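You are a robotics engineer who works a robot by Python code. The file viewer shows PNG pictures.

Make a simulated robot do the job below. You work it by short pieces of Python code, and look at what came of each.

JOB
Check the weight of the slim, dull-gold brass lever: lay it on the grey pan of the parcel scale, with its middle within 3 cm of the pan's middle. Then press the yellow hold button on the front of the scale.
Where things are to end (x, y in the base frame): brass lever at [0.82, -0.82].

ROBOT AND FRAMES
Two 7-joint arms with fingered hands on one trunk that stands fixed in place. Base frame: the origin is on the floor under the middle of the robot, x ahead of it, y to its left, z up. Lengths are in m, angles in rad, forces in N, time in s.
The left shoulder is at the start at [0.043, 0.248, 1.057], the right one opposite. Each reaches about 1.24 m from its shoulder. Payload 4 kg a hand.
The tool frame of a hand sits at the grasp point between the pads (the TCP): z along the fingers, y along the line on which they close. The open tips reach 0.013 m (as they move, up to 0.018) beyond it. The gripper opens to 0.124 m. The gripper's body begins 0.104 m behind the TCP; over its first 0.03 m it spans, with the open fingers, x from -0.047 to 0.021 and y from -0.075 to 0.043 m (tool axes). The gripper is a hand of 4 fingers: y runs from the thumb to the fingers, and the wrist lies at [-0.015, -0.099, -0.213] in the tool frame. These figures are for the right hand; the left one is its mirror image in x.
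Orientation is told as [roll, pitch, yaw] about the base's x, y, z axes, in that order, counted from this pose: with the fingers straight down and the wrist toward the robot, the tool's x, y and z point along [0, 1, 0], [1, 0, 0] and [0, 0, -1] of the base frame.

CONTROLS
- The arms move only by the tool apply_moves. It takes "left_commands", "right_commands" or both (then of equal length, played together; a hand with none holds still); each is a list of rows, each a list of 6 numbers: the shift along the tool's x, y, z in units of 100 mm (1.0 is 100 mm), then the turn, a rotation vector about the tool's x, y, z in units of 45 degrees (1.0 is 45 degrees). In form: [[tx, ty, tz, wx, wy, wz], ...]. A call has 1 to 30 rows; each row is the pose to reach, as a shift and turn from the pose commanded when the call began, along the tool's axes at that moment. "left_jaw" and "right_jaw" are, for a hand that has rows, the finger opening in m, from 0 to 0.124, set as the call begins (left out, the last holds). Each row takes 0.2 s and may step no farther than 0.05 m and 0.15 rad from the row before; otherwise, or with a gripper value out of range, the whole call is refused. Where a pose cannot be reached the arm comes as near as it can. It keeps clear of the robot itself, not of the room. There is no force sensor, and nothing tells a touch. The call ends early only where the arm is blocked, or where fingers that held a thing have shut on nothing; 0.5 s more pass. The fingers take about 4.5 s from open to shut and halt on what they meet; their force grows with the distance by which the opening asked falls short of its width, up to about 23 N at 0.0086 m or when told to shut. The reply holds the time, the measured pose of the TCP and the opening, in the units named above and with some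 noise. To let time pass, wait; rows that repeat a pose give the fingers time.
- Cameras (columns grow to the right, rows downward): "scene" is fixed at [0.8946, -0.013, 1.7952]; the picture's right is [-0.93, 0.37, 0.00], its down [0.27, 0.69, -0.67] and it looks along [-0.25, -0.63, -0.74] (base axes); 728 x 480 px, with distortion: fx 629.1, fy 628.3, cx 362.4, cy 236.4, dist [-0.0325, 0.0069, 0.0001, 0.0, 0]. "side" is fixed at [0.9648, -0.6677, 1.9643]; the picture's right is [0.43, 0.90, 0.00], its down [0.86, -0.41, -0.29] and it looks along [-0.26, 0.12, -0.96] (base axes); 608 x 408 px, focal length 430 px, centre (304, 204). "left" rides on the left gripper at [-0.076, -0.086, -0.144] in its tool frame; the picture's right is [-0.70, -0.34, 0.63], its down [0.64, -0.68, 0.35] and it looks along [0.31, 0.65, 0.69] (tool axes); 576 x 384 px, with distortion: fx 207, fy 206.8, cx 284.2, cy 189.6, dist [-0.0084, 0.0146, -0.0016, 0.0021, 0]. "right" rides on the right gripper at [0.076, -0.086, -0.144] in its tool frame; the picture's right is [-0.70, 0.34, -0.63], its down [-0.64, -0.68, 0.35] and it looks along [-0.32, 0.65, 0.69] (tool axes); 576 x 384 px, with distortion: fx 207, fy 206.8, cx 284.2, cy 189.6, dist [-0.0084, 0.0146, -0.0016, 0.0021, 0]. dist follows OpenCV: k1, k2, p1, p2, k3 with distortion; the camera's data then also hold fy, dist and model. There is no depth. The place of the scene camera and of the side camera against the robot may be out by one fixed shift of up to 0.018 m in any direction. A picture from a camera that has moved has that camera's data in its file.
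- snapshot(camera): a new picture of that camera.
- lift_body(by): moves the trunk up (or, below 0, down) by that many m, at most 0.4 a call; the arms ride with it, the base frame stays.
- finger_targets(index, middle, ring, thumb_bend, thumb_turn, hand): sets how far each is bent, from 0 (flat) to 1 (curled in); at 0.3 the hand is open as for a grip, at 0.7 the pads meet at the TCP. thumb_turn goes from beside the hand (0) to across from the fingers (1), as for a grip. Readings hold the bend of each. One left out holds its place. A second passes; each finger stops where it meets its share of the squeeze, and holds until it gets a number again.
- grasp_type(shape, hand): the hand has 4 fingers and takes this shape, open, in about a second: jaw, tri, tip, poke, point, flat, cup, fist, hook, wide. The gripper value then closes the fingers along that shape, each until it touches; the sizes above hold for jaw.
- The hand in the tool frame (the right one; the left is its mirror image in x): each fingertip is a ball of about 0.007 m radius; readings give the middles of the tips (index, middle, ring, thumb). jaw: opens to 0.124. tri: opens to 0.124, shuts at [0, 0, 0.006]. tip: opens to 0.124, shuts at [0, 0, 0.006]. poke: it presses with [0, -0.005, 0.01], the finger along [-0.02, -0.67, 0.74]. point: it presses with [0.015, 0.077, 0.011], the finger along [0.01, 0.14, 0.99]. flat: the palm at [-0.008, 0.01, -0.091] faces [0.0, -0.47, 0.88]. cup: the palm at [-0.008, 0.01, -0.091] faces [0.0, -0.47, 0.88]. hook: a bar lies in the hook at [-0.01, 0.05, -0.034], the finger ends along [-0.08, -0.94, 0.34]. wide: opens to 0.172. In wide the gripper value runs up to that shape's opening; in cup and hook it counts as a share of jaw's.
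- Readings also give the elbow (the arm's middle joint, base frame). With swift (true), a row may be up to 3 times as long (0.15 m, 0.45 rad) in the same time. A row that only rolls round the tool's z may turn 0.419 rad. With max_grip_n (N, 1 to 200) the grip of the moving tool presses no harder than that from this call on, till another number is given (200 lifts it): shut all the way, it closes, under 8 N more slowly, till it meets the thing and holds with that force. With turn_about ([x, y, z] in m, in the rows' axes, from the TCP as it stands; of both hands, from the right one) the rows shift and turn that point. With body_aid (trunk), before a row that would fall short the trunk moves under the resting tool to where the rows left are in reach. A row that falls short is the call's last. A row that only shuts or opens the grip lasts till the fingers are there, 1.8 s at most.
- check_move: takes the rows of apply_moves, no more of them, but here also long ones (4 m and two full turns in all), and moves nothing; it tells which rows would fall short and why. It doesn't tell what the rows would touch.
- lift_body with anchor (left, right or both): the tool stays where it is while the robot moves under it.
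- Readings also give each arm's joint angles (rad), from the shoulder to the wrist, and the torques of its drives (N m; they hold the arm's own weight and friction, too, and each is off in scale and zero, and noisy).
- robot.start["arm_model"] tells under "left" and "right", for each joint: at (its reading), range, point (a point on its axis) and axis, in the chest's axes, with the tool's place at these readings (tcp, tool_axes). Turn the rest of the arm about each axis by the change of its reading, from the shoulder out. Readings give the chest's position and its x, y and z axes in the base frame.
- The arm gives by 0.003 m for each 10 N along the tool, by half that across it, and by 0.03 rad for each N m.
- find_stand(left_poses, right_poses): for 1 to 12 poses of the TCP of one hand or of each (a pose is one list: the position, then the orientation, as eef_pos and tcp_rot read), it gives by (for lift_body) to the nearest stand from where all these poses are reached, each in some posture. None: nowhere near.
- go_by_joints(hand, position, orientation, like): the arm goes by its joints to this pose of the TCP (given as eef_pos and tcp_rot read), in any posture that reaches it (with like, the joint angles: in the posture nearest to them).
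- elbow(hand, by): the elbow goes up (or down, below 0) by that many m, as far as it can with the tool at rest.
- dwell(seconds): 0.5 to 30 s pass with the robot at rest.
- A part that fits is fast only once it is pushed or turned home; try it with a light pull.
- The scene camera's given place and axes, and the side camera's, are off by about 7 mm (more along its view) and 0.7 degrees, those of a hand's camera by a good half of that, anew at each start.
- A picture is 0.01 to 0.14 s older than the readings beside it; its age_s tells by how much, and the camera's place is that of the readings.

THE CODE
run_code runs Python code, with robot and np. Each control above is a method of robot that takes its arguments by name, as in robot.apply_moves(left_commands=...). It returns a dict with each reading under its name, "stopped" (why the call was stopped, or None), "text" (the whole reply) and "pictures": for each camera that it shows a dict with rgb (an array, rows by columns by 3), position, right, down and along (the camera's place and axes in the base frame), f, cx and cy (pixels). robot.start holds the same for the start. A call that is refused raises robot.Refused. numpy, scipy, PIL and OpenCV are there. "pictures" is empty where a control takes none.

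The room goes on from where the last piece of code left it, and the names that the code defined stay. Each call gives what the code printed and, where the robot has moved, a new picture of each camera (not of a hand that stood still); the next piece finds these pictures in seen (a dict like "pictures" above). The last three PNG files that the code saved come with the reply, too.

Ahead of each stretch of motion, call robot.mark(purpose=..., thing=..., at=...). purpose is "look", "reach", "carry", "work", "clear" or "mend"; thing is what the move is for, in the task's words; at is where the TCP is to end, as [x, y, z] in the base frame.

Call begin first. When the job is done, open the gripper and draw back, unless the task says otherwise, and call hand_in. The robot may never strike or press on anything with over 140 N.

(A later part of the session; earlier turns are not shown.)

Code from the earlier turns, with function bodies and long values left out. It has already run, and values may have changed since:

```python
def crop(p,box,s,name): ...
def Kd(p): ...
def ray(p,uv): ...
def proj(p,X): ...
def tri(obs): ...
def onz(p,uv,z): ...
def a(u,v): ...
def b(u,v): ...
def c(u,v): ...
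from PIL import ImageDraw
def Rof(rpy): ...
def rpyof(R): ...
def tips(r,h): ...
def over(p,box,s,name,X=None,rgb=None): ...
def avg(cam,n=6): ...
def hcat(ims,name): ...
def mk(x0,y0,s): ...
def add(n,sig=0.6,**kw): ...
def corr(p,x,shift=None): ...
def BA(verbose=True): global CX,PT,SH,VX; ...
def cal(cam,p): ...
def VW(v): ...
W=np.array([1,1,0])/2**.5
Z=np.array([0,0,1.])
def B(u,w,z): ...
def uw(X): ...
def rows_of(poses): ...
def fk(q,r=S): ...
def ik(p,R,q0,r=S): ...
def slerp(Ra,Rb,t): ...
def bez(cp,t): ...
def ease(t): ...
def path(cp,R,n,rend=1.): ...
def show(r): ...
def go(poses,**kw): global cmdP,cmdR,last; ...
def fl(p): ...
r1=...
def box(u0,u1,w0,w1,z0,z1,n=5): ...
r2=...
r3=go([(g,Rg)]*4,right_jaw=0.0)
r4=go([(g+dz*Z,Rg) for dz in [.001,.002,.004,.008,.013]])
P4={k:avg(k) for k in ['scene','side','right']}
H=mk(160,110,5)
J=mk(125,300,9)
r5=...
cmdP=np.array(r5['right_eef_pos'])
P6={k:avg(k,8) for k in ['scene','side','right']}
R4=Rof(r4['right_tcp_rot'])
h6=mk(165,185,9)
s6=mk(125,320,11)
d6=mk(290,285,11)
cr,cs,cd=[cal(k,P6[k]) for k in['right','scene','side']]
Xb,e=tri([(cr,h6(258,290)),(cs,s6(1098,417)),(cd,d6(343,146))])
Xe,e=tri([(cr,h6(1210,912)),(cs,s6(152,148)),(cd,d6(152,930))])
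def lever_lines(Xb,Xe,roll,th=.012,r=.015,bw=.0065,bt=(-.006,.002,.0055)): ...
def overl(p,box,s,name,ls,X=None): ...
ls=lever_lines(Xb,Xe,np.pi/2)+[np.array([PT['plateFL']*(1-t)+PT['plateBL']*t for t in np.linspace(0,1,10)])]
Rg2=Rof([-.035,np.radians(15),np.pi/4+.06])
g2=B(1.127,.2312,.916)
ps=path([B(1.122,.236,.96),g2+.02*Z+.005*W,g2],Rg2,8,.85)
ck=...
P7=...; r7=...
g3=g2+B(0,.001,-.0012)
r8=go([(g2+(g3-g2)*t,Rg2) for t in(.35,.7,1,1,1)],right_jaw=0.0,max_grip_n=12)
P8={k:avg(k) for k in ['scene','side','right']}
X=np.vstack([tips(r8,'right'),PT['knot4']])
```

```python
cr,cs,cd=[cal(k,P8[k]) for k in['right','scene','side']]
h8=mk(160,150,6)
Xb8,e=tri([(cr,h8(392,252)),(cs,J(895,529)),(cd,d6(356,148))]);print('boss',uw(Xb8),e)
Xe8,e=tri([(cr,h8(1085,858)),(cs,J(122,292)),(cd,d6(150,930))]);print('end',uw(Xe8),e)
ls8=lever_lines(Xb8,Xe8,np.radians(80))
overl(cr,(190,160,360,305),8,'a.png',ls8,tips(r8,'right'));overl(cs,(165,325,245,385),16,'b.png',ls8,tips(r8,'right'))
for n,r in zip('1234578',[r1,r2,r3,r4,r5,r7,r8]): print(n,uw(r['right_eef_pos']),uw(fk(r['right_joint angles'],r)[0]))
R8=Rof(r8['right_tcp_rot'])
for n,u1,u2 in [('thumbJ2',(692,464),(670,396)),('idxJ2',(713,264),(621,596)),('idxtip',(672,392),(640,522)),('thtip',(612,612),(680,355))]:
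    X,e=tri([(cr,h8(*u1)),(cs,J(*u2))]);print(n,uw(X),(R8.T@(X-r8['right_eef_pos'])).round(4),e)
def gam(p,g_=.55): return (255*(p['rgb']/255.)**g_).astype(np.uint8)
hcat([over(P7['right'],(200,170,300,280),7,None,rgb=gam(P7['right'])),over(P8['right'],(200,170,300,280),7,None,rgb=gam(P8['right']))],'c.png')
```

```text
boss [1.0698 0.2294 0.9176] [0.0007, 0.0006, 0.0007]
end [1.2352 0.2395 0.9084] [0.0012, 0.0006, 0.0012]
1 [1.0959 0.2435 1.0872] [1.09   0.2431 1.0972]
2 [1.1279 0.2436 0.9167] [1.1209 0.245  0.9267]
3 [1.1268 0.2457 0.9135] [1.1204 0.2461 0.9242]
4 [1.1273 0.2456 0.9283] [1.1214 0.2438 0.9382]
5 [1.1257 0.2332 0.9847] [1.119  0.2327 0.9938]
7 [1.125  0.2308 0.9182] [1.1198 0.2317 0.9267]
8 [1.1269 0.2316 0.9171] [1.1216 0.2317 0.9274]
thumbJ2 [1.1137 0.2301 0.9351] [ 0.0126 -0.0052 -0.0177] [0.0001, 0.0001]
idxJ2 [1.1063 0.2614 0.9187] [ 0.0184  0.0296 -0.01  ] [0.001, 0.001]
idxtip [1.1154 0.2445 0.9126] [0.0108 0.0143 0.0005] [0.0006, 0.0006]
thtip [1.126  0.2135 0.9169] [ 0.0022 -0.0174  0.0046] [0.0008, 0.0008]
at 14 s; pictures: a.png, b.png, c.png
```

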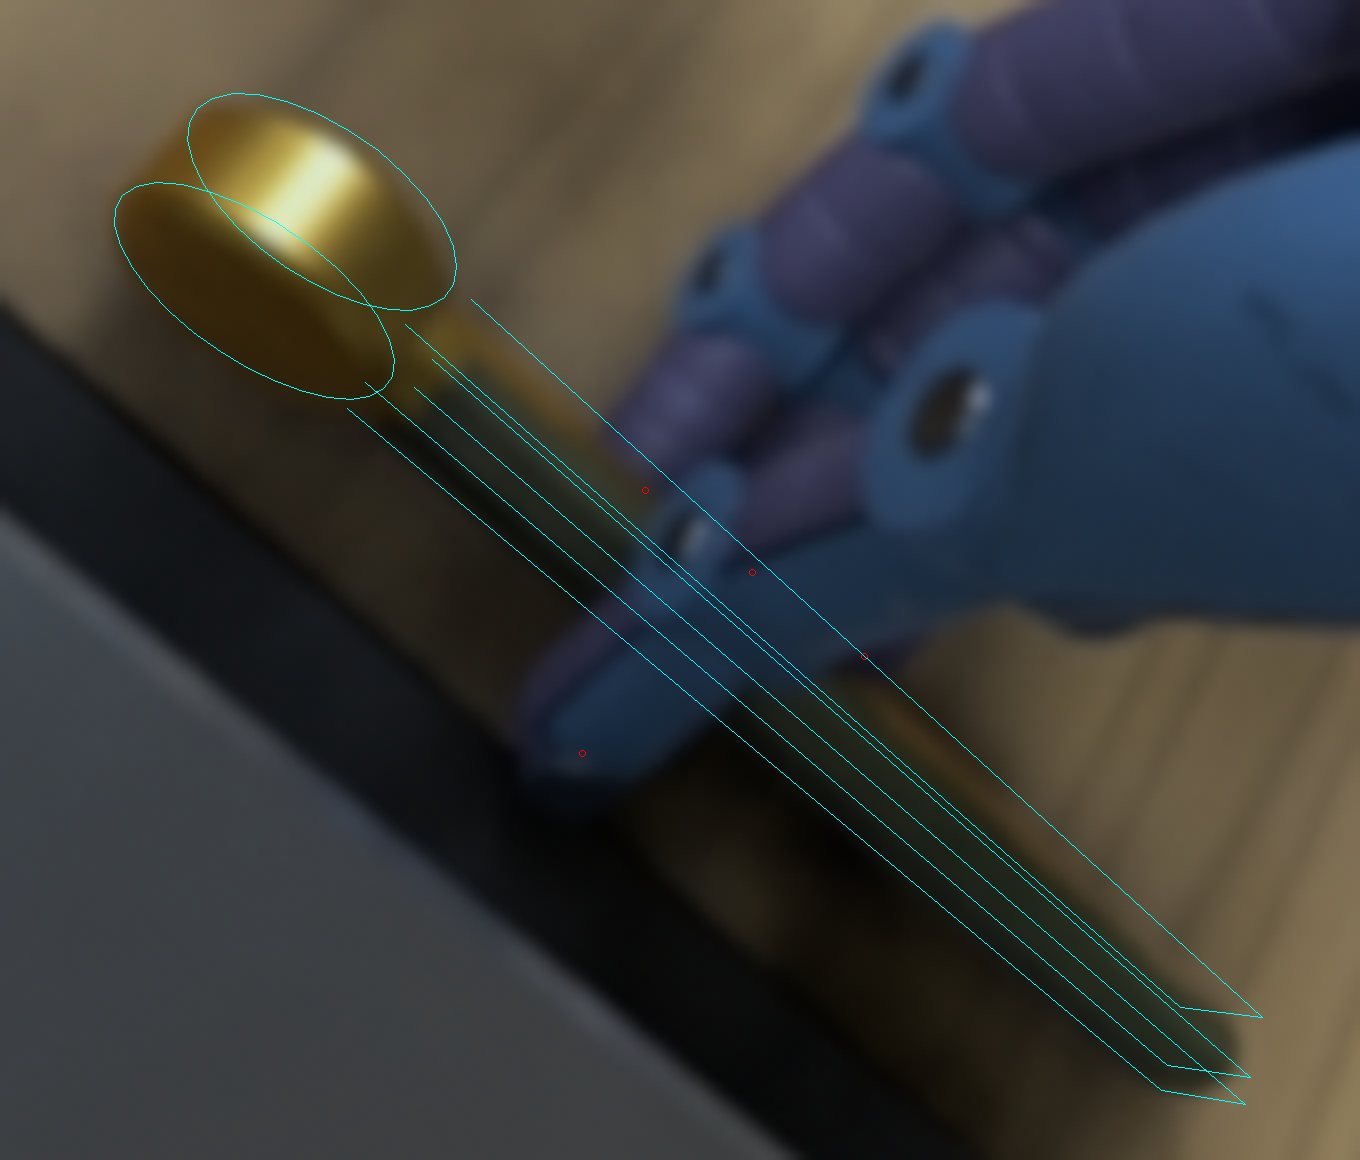

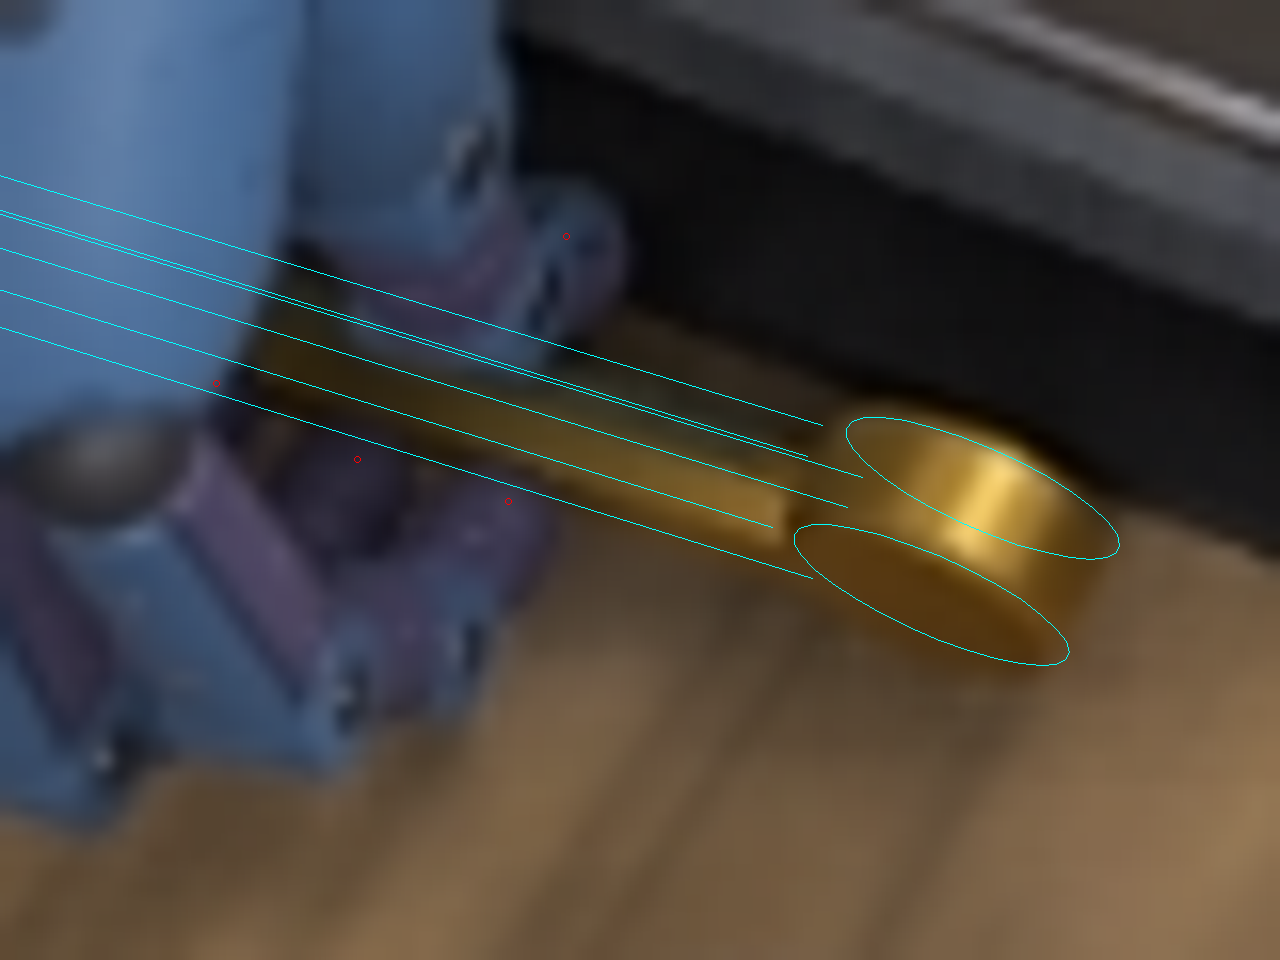

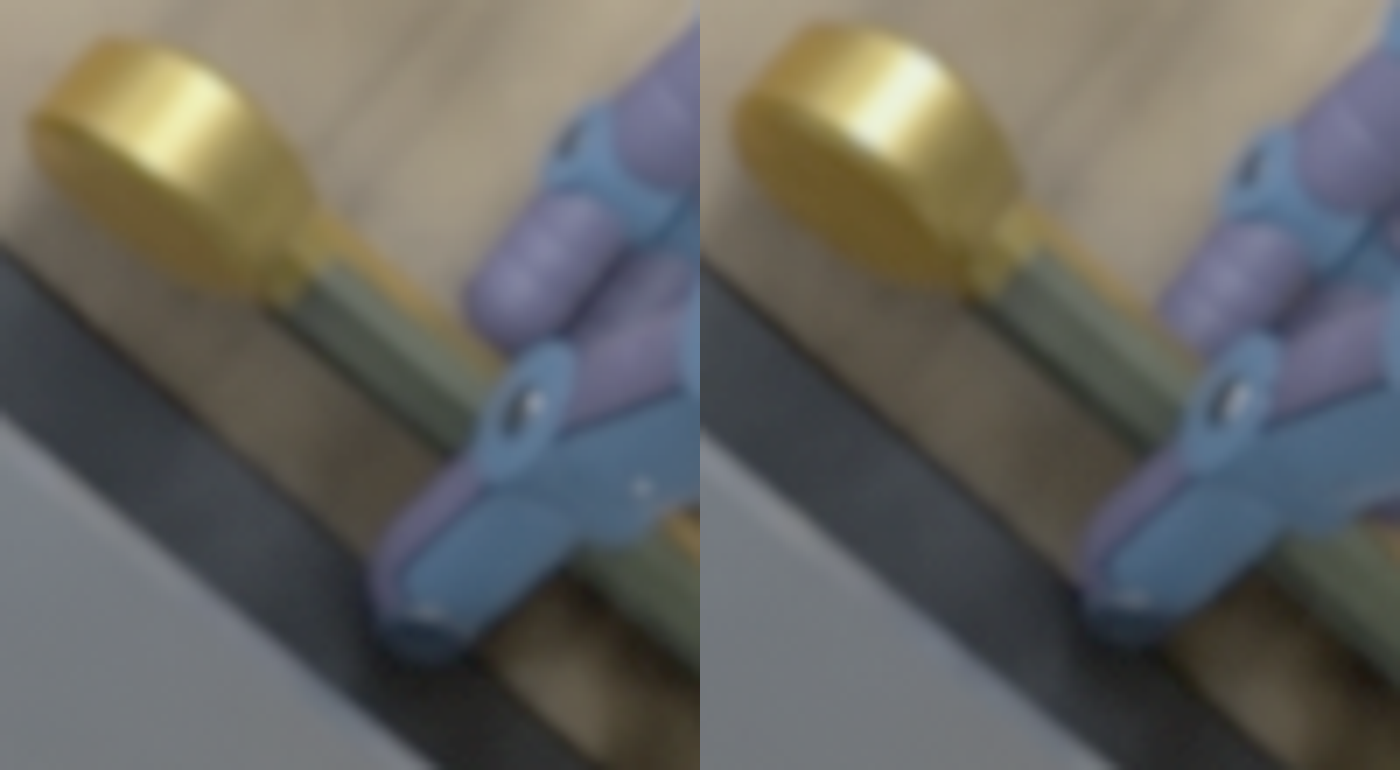

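```python
robot.mark(purpose='carry',thing='brass lever',at=fl(B(1.146,-.005,.967)))
r9=go([(g3+B(du,dw,dz),Rg2) for du,dw,dz in [(0,0,.002),(-.0005,.001,.004),(-.001,.003,.006),(-.002,.006,.008),(-.003,.009,.0095),(-.003,.011,.0105)]])
P9={k:avg(k) for k in ['scene','side','right']}
hcat([over(P8['right'],(195,165,355,305),4.4,None,rgb=gam(P8['right'])),over(P9['right'],(195,165,355,305),4.4,None,rgb=gam(P9['right']))],'a.png')
hcat([over(P8['right'],(200,165,300,275),7,None,rgb=gam(P8['right'])),over(P9['right'],(200,165,300,275),7,None,rgb=gam(P9['right']))],'c.png')
over(cal('scene',P9['scene']),(125,300,245,400),9,'b.png',tips(r9,'right'))
```

```text
stopped None clock 16.6 tcp [1.1222 0.2449 0.9256] cmd [1.124  0.2432 0.9253] rot [-0.039, 0.264, 0.847] [-0.035  0.262  0.845]
right_opening 0.0111
right_bend [0.67, 0.67, 0.71, 0.66, 1.0]
right_fingertips [[0.008, 0.0125, 0.0043], [-0.0091, 0.0115, 0.0047], [-0.0257, 0.0053, -0.0011], [0.0, -0.0131, 0.0066]]
right_joint angles [1.649, 0.578, -0.674, 0.494, 1.079, -1.651, -1.051]
right_joint torques [58.81, 2.34, 7.94, 9.04, 0.32, 0.16, 0.05]
right_elbow [0.4924, -0.5118, 1.0506]
chest position [0.0106, -0.0033, 1.0611]
tips uw [[1.1138, 0.2552, 0.9179], [1.1309, 0.2554, 0.9184], [1.1475, 0.2521, 0.9262], [1.1234, 0.2305, 0.9227]]
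at 17 s; pictures: scene, right, side, a.png, c.png, b.png
```

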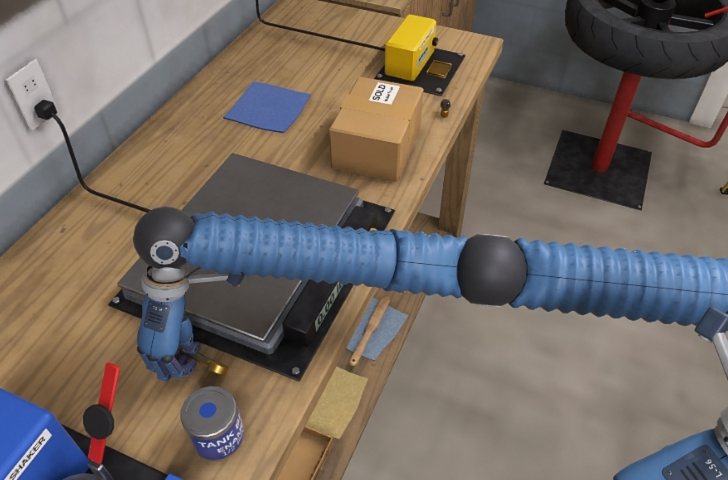

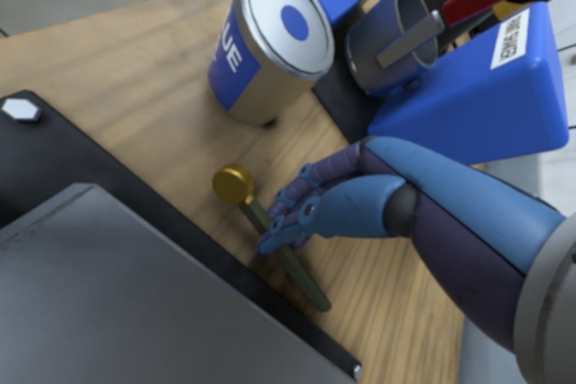

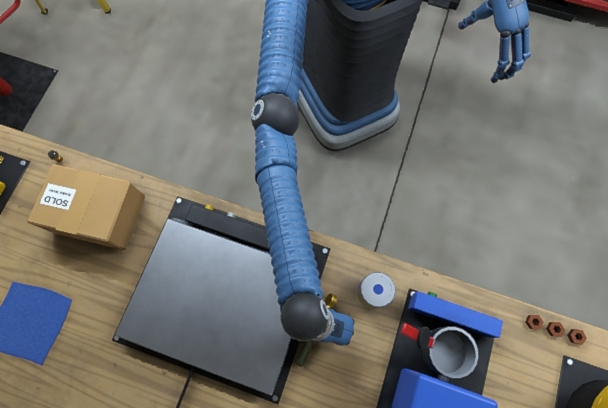

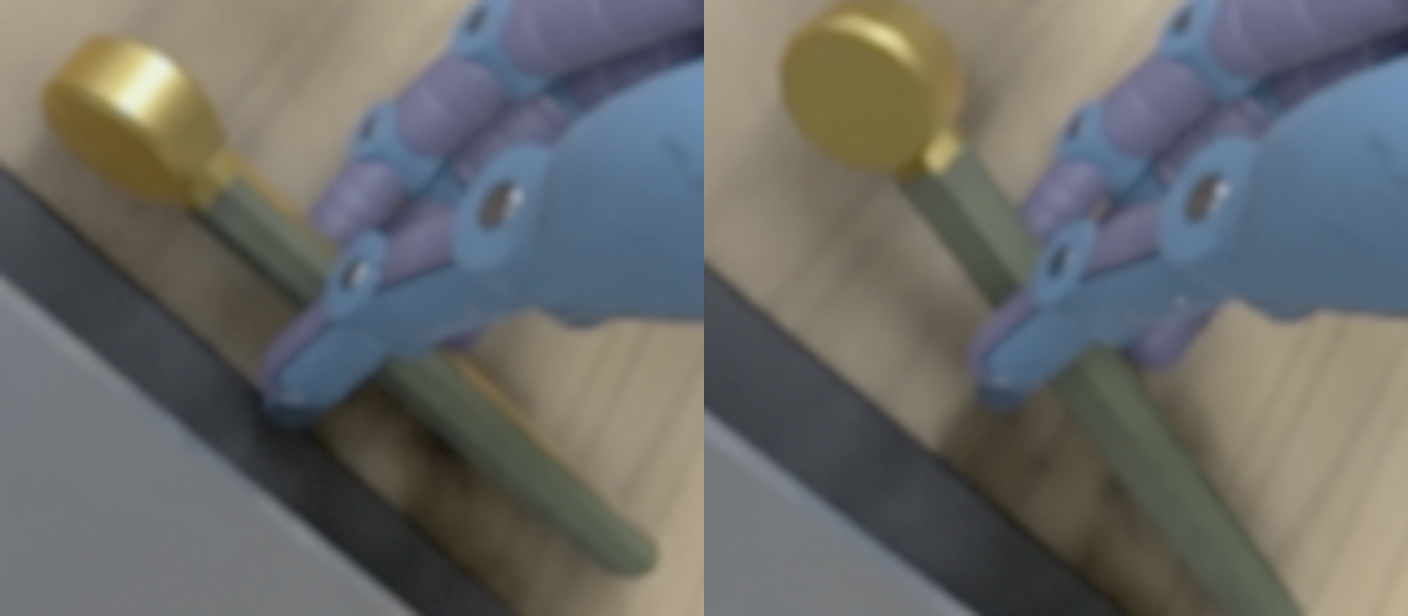

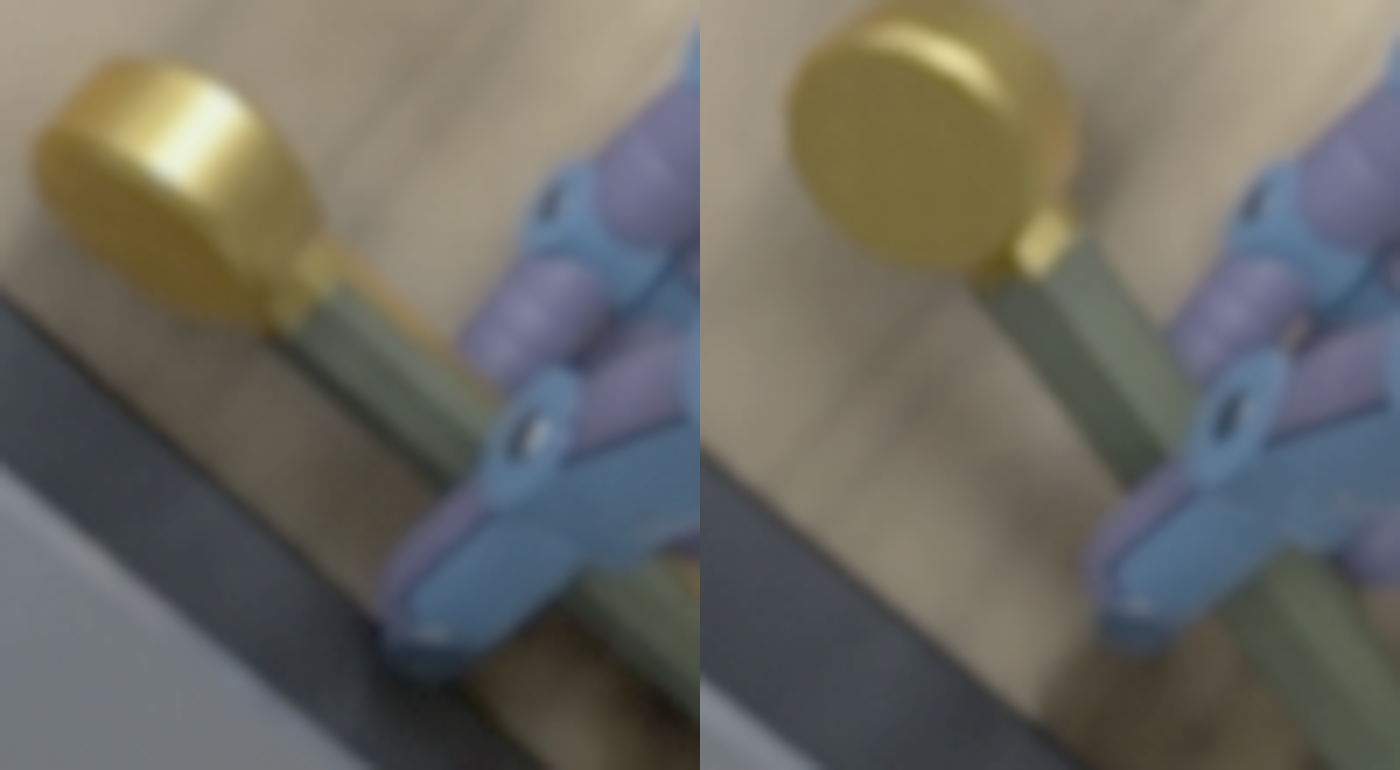

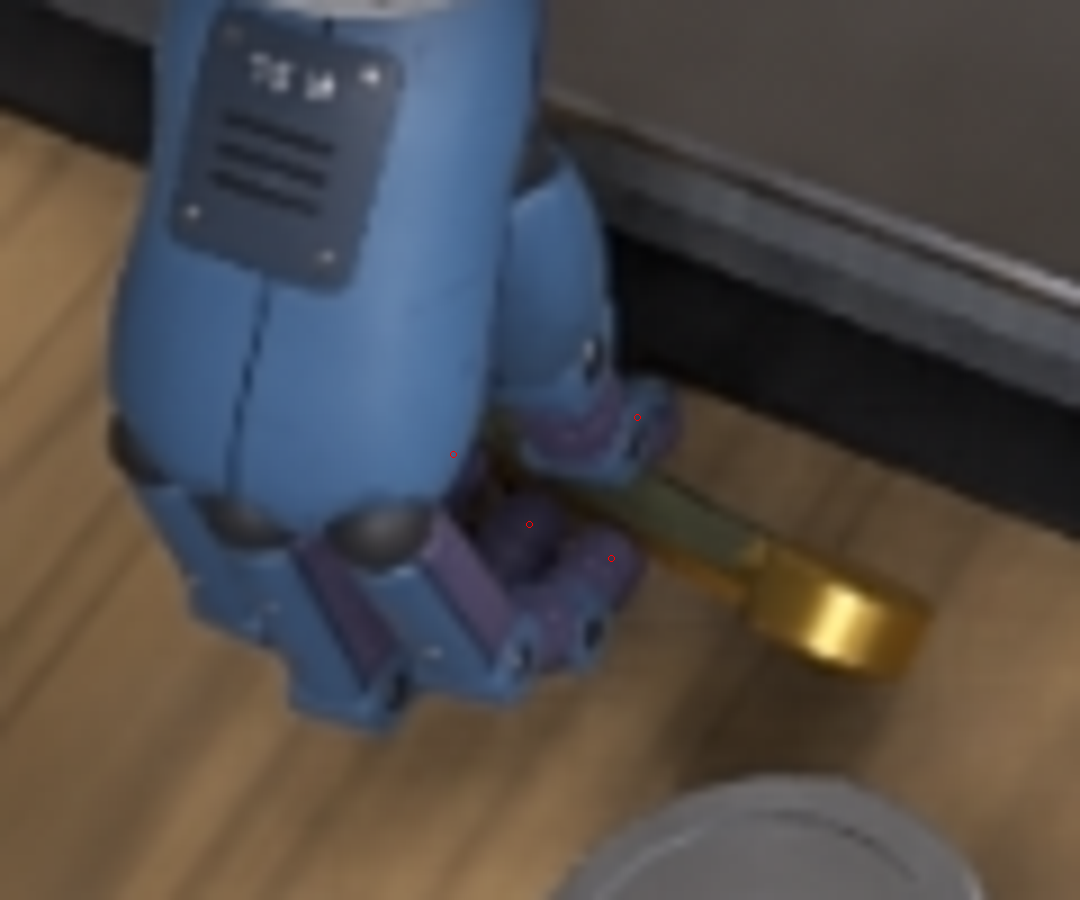

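```python
P9b={k:avg(k) for k in ['scene','side','right']}
cr,cs,cd=[cal(k,P9b[k]) for k in['right','scene','side']]
print(np.abs(P9b['right']['rgb'].astype(float)-P9['right']['rgb'])[160:320,200:340].max())
over(cr,(200,155,345,320),7,'a.png',tips(r9,'right'),rgb=gam(cr));over(cs,(125,315,245,390),11,'b.png',tips(r9,'right'),rgb=gam(cs));over(cd,(290,285,350,380),11,'c.png',rgb=gam(cd))
```

```text
3.0
at 17 s; pictures: a.png, b.png, c.png
```

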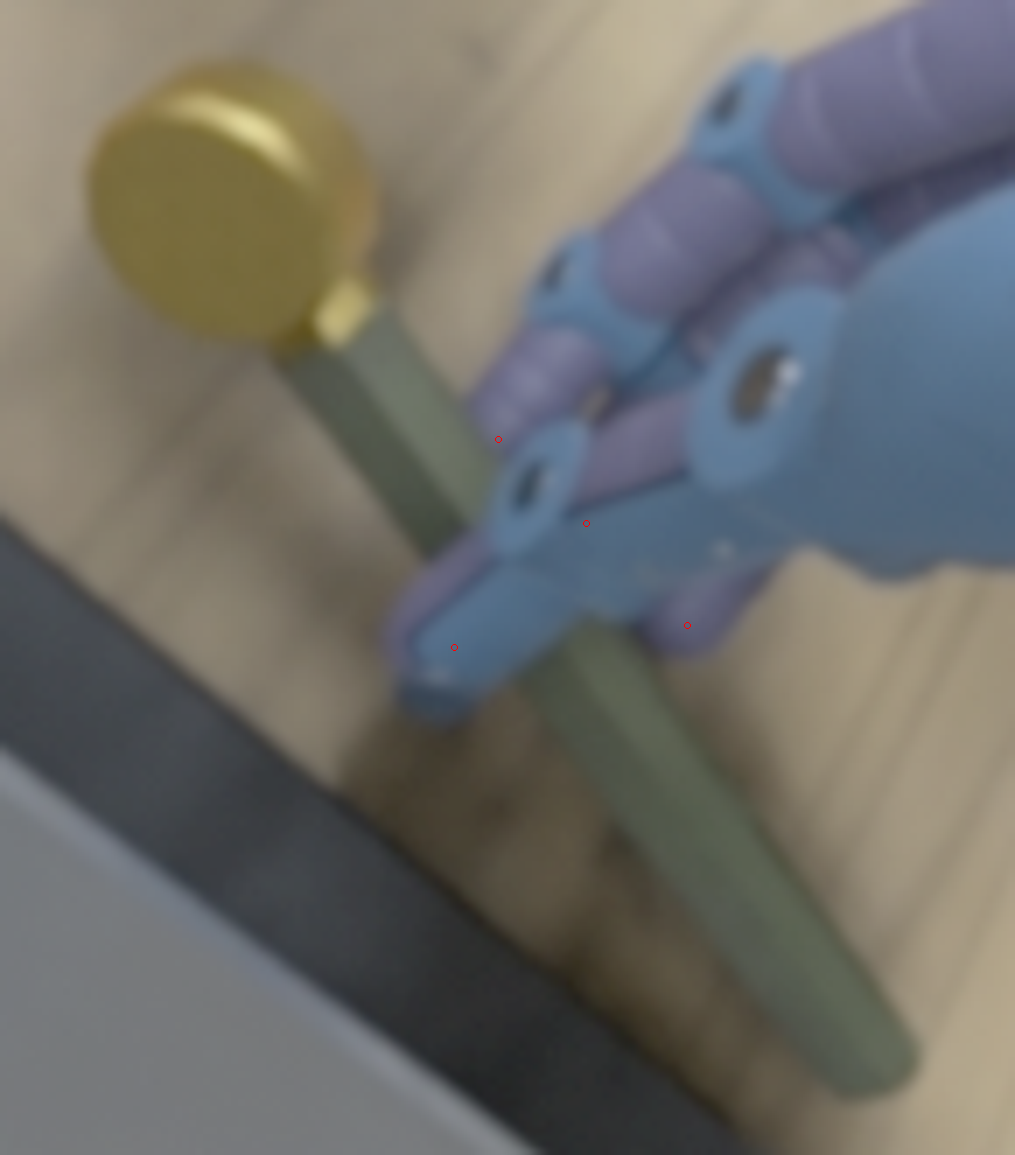

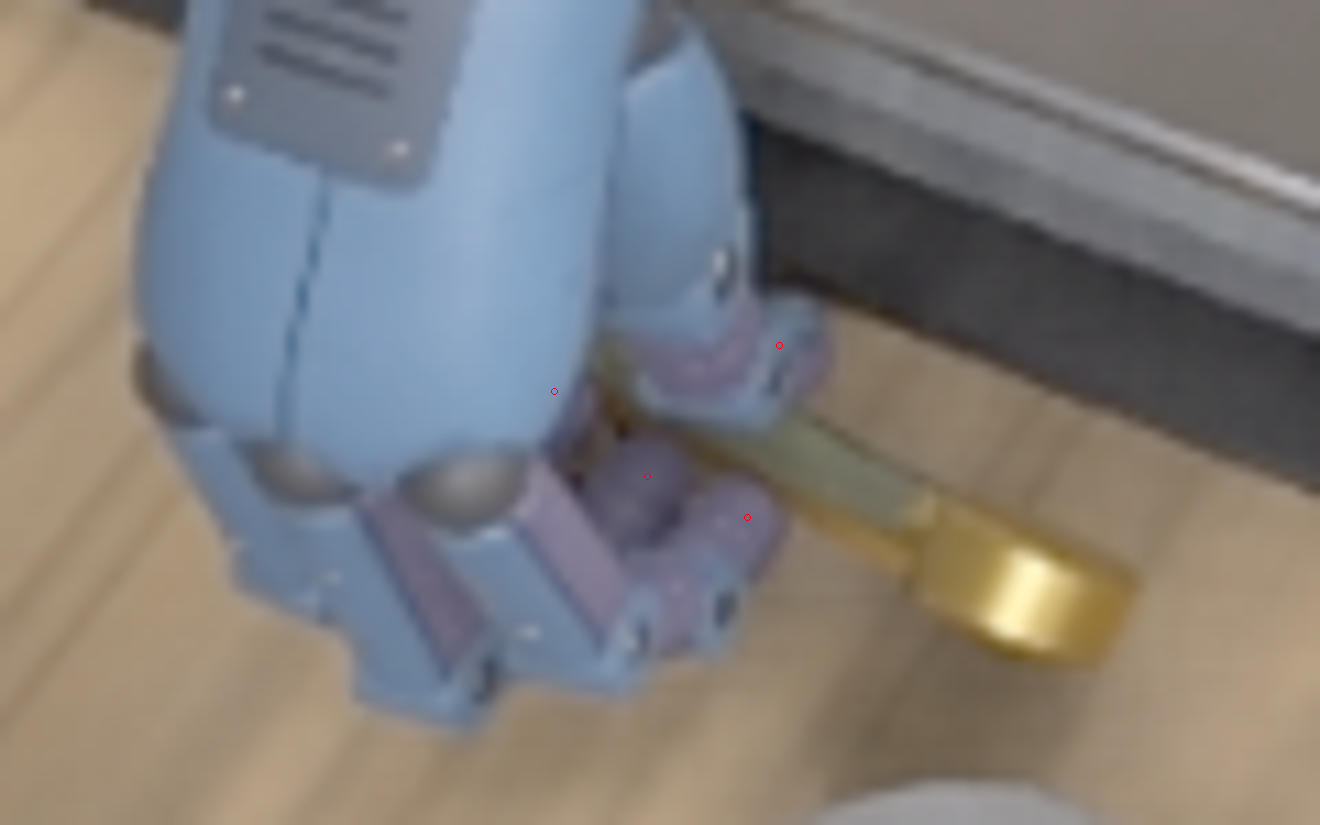

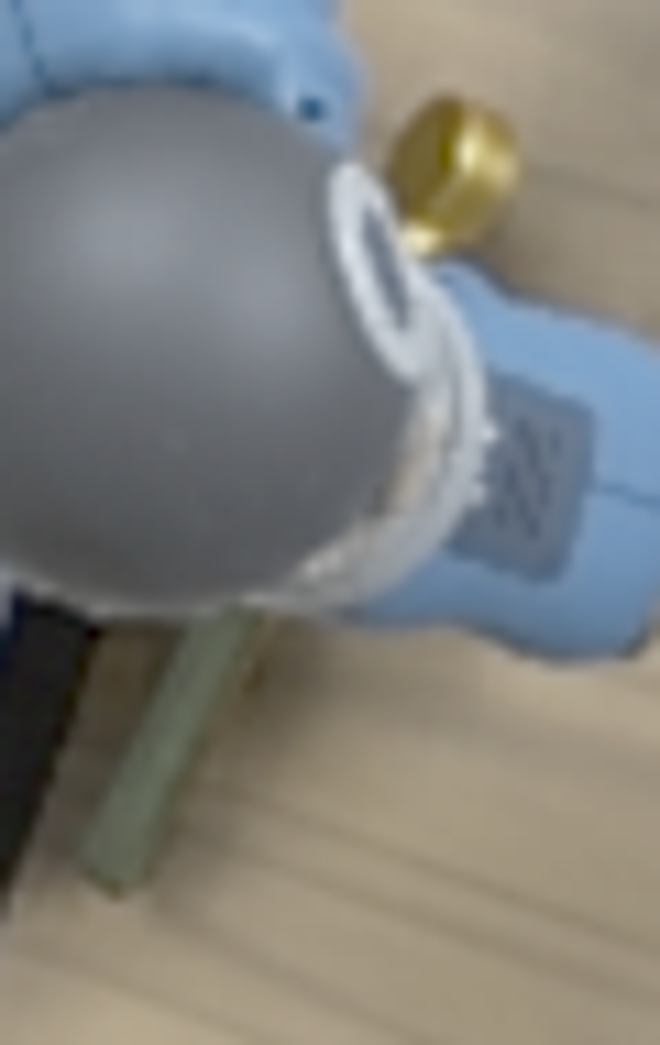

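```python
h9=mk(200,155,7);s9=mk(125,315,11)
Xb9,e=tri([(cr,h9(234,203)),(cs,s9(1022,588)),(cd,d6(454,172))]);print('boss',uw(Xb9),e)
Xe9,e=tri([(cr,h9(880,1072)),(cd,d6(106,884))]);print('end',uw(Xe9),e,np.linalg.norm(Xe9-Xb9))
for z in [.906,.91,.915]: print(uw(onz(cr,h9(880,1072),z)),uw(onz(cd,d6(106,884),z)),np.linalg.norm(onz(cr,h9(880,1072),z)-Xb9))
ls9=lever_lines(Xb9,Xe9,np.radians(60),bt=(-.006,.005),bw=.006)
overl(cr,(200,155,345,320),7,'a.png',ls9,tips(r9,'right'));overl(cs,(165,325,245,385),16,'b.png',ls9,tips(r9,'right'));overl(cd,(290,285,350,380),11,'c.png',ls9)
def inlever(X,Xb,Xe,roll):
    ax=(Xe-Xb);ax=ax/np.linalg.norm(ax)
    s=np.cross(Z,ax);s/=np.linalg.norm(s);up=np.cross(ax,s)
    n=np.cos(roll)*up-np.sin(roll)*s;m=np.cross(n,ax)
    return ((X-Xb)@np.stack([ax,m,n],1)).round(4)
print(inlever(tips(r9,'right'),Xb9,Xe9,np.radians(60)))
```

```text
boss [1.0678 0.2513 0.923 ] [0.0002, 0.0002, 0.0002]
end [1.229  0.2291 0.9092] [0.0002, 0.0002] 0.1633103827232214
[1.2323 0.2299 0.906 ] [1.2292 0.2289 0.906 ] 0.16682288470872103
[1.2281 0.2291 0.91  ] [1.229  0.2289 0.91  ] 0.16239023693356217
[1.2228 0.228  0.915 ] [1.2286 0.2288 0.915 ] 0.15698404502288887
[[ 0.0453  0.004  -0.0095]
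 [ 0.0621  0.0069 -0.0107]
 [ 0.0783  0.0144 -0.0052]
 [ 0.0578 -0.0026  0.0135]]
at 17 s; pictures: a.png, b.png, c.png
```

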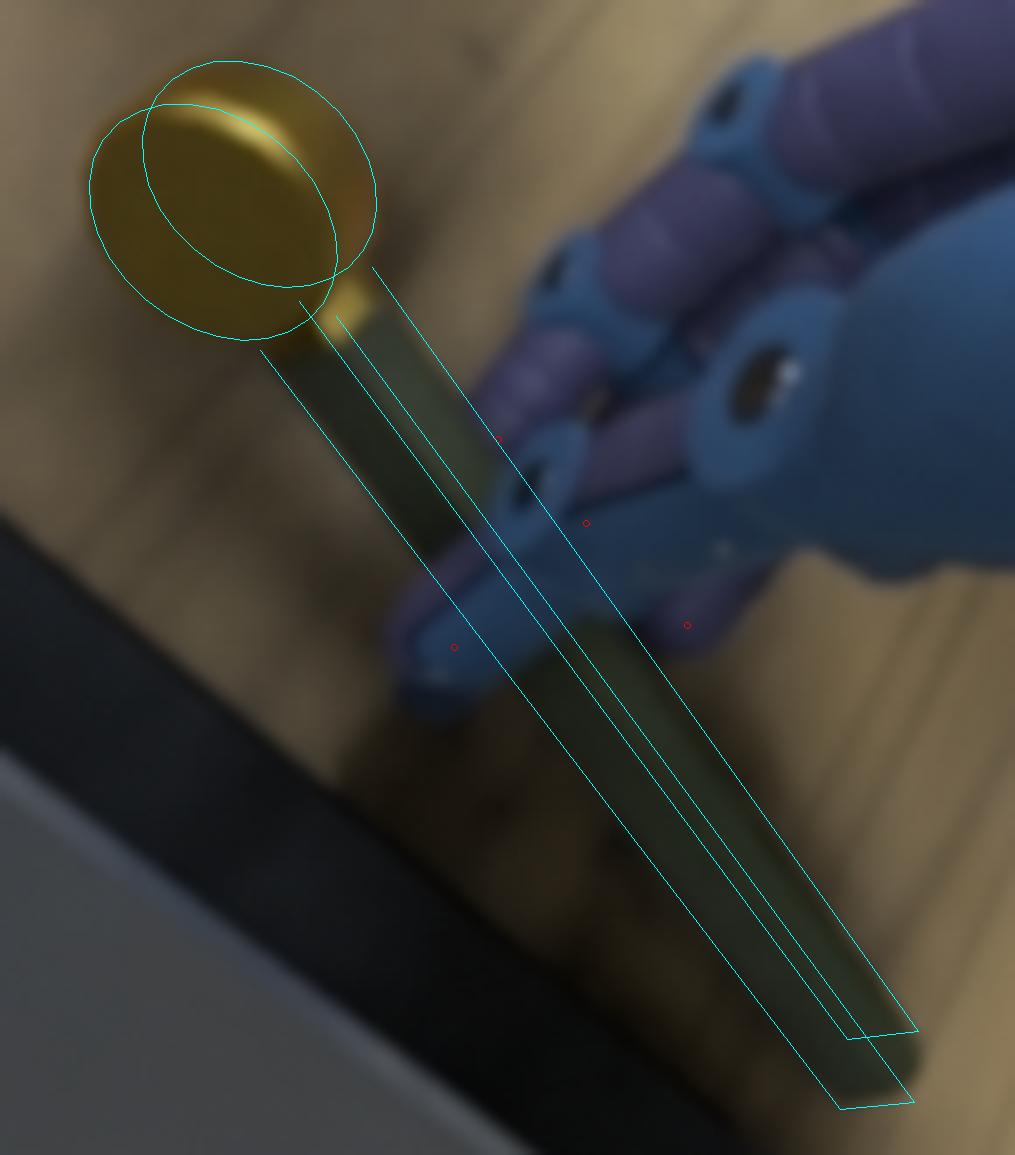

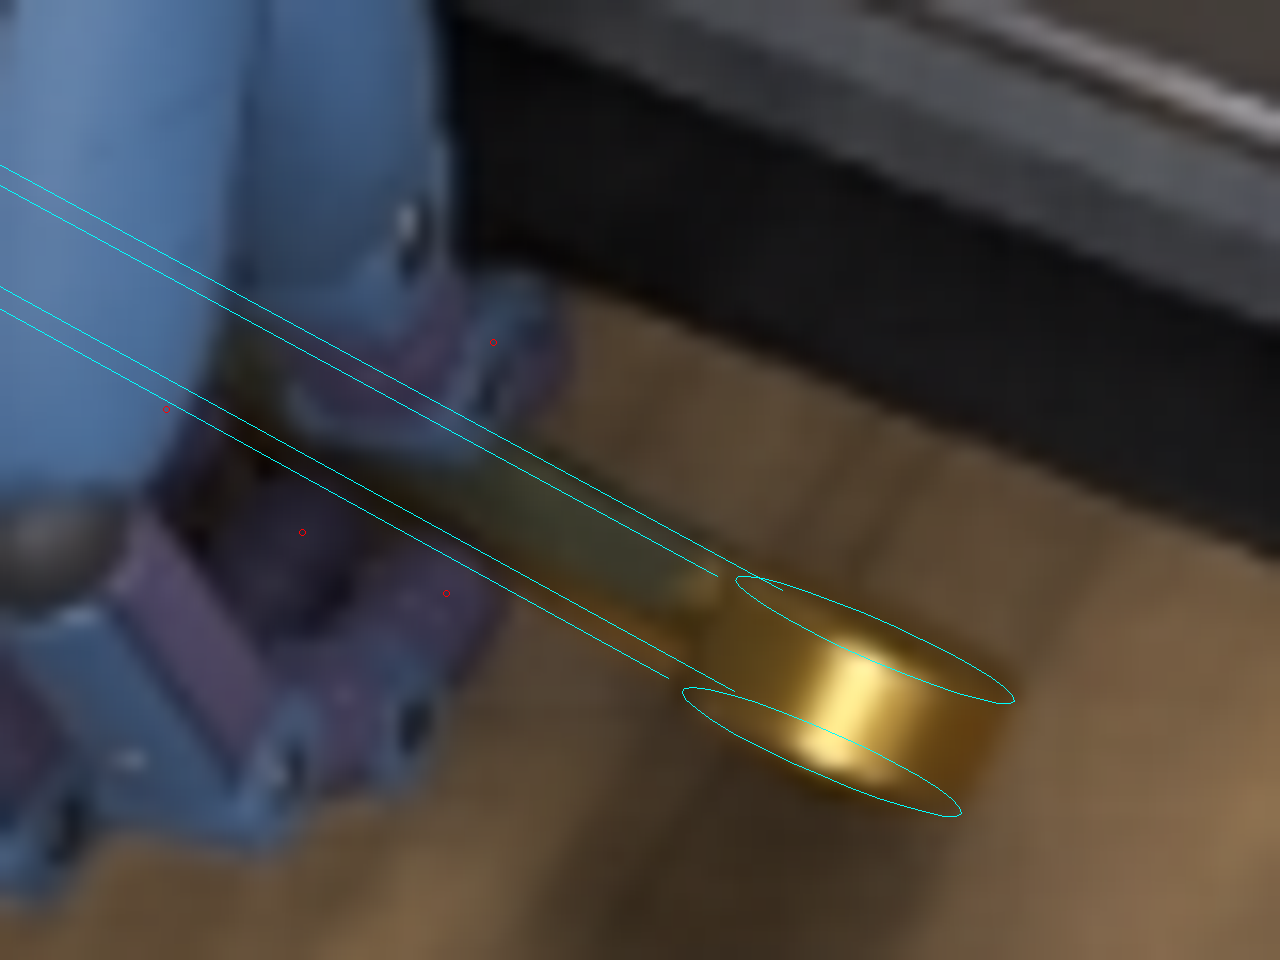

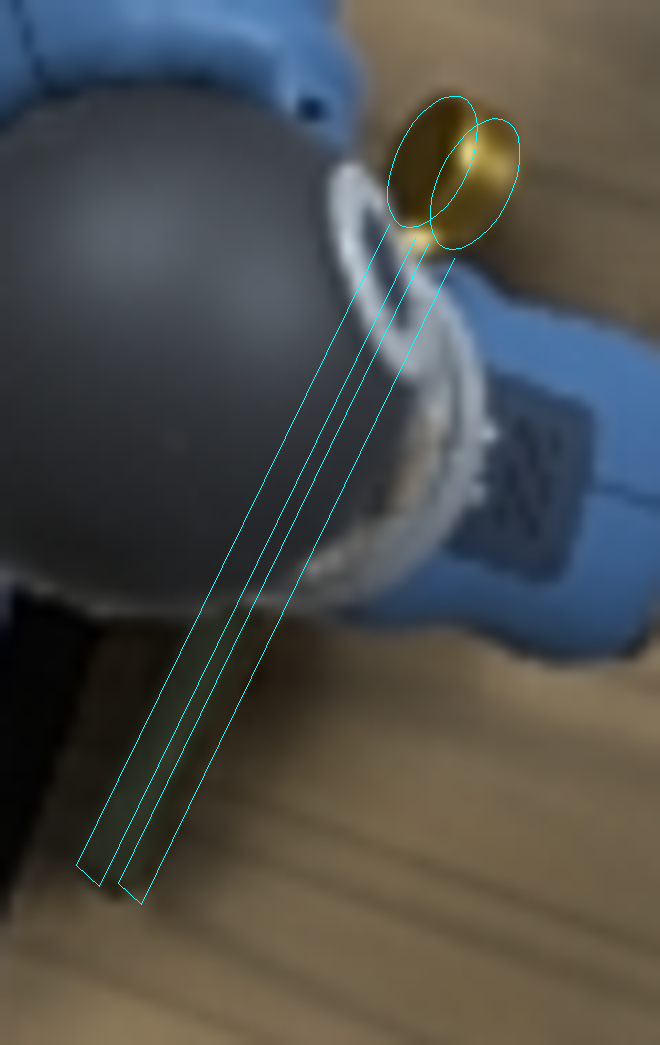

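```python
robot.mark(purpose='mend',thing='brass lever',at=fl(B(1.131,.24,.916)))
p0=cmdP.copy()
r10=go([(p0-.004*Z,Rg2),(p0-.0075*Z,Rg2)])
r11=robot.finger_targets(ring=.5,thumb_bend=.635,hand='right');show(r11)
P11={k:avg(k) for k in ['scene','side','right']}
cr,cs,cd=[cal(k,P11[k]) for k in['right','scene','side']]
over(cr,(200,155,345,320),7,'a.png',tips(r11,'right'),rgb=gam(cr));over(cs,(125,315,245,390),11,'b.png',tips(r11,'right'),rgb=gam(cs));over(cd,(290,285,350,380),11,'c.png',rgb=gam(cd))
```

```text
stopped None clock 17.1 tcp [1.1225 0.2447 0.9209] cmd [1.124  0.2432 0.9178] rot [-0.04, 0.264, 0.847] [-0.035  0.262  0.845]
right_opening 0.0116
right_bend [0.67, 0.68, 0.71, 0.65, 1.0]
right_fingertips [[0.008, 0.0125, 0.0043], [-0.0091, 0.0115, 0.0047], [-0.0257, 0.0053, -0.0011], [-0.0011, -0.0142, 0.0079]]
right_joint angles [1.641, 0.579, -0.672, 0.499, 1.079, -1.646, -1.051]
right_joint torques [52.79, 3.32, 6.16, 7.91, 0.05, 0.18, 0.16]
right_elbow [0.492, -0.513, 1.0457]
chest position [0.0104, -0.0031, 1.0611]
tips uw [[1.114, 0.255, 0.9132], [1.1311, 0.2552, 0.9137], [1.1477, 0.2519, 0.9216], [1.1248, 0.229, 0.917]]
stopped None clock 18.4 tcp [1.1237 0.2454 0.9179] cmd [1.124  0.2432 0.9178] rot [-0.038, 0.265, 0.847] [-0.035  0.262  0.845]
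right_opening 0.0169
right_bend [0.66, 0.67, 0.62, 0.63, 1.0]
right_fingertips [[0.008, 0.0125, 0.0043], [-0.0091, 0.0115, 0.0047], [-0.0243, 0.0203, -0.0011], [-0.0015, -0.0192, 0.0073]]
right_joint angles [1.641, 0.579, -0.67, 0.496, 1.079, -1.646, -1.051]
right_joint torques [56.36, 3.05, 6.64, 8.27, 0.15, 0.19, 0.17]
right_elbow [0.492, -0.513, 1.0457]
chest position [0.0105, -0.0032, 1.061]
tips uw [[1.1152, 0.2557, 0.9102], [1.1324, 0.2559, 0.9107], [1.1467, 0.2669, 0.9145], [1.1268, 0.2251, 0.9159]]
at 18 s; pictures: scene, right, side, a.png, b.png, c.png
```

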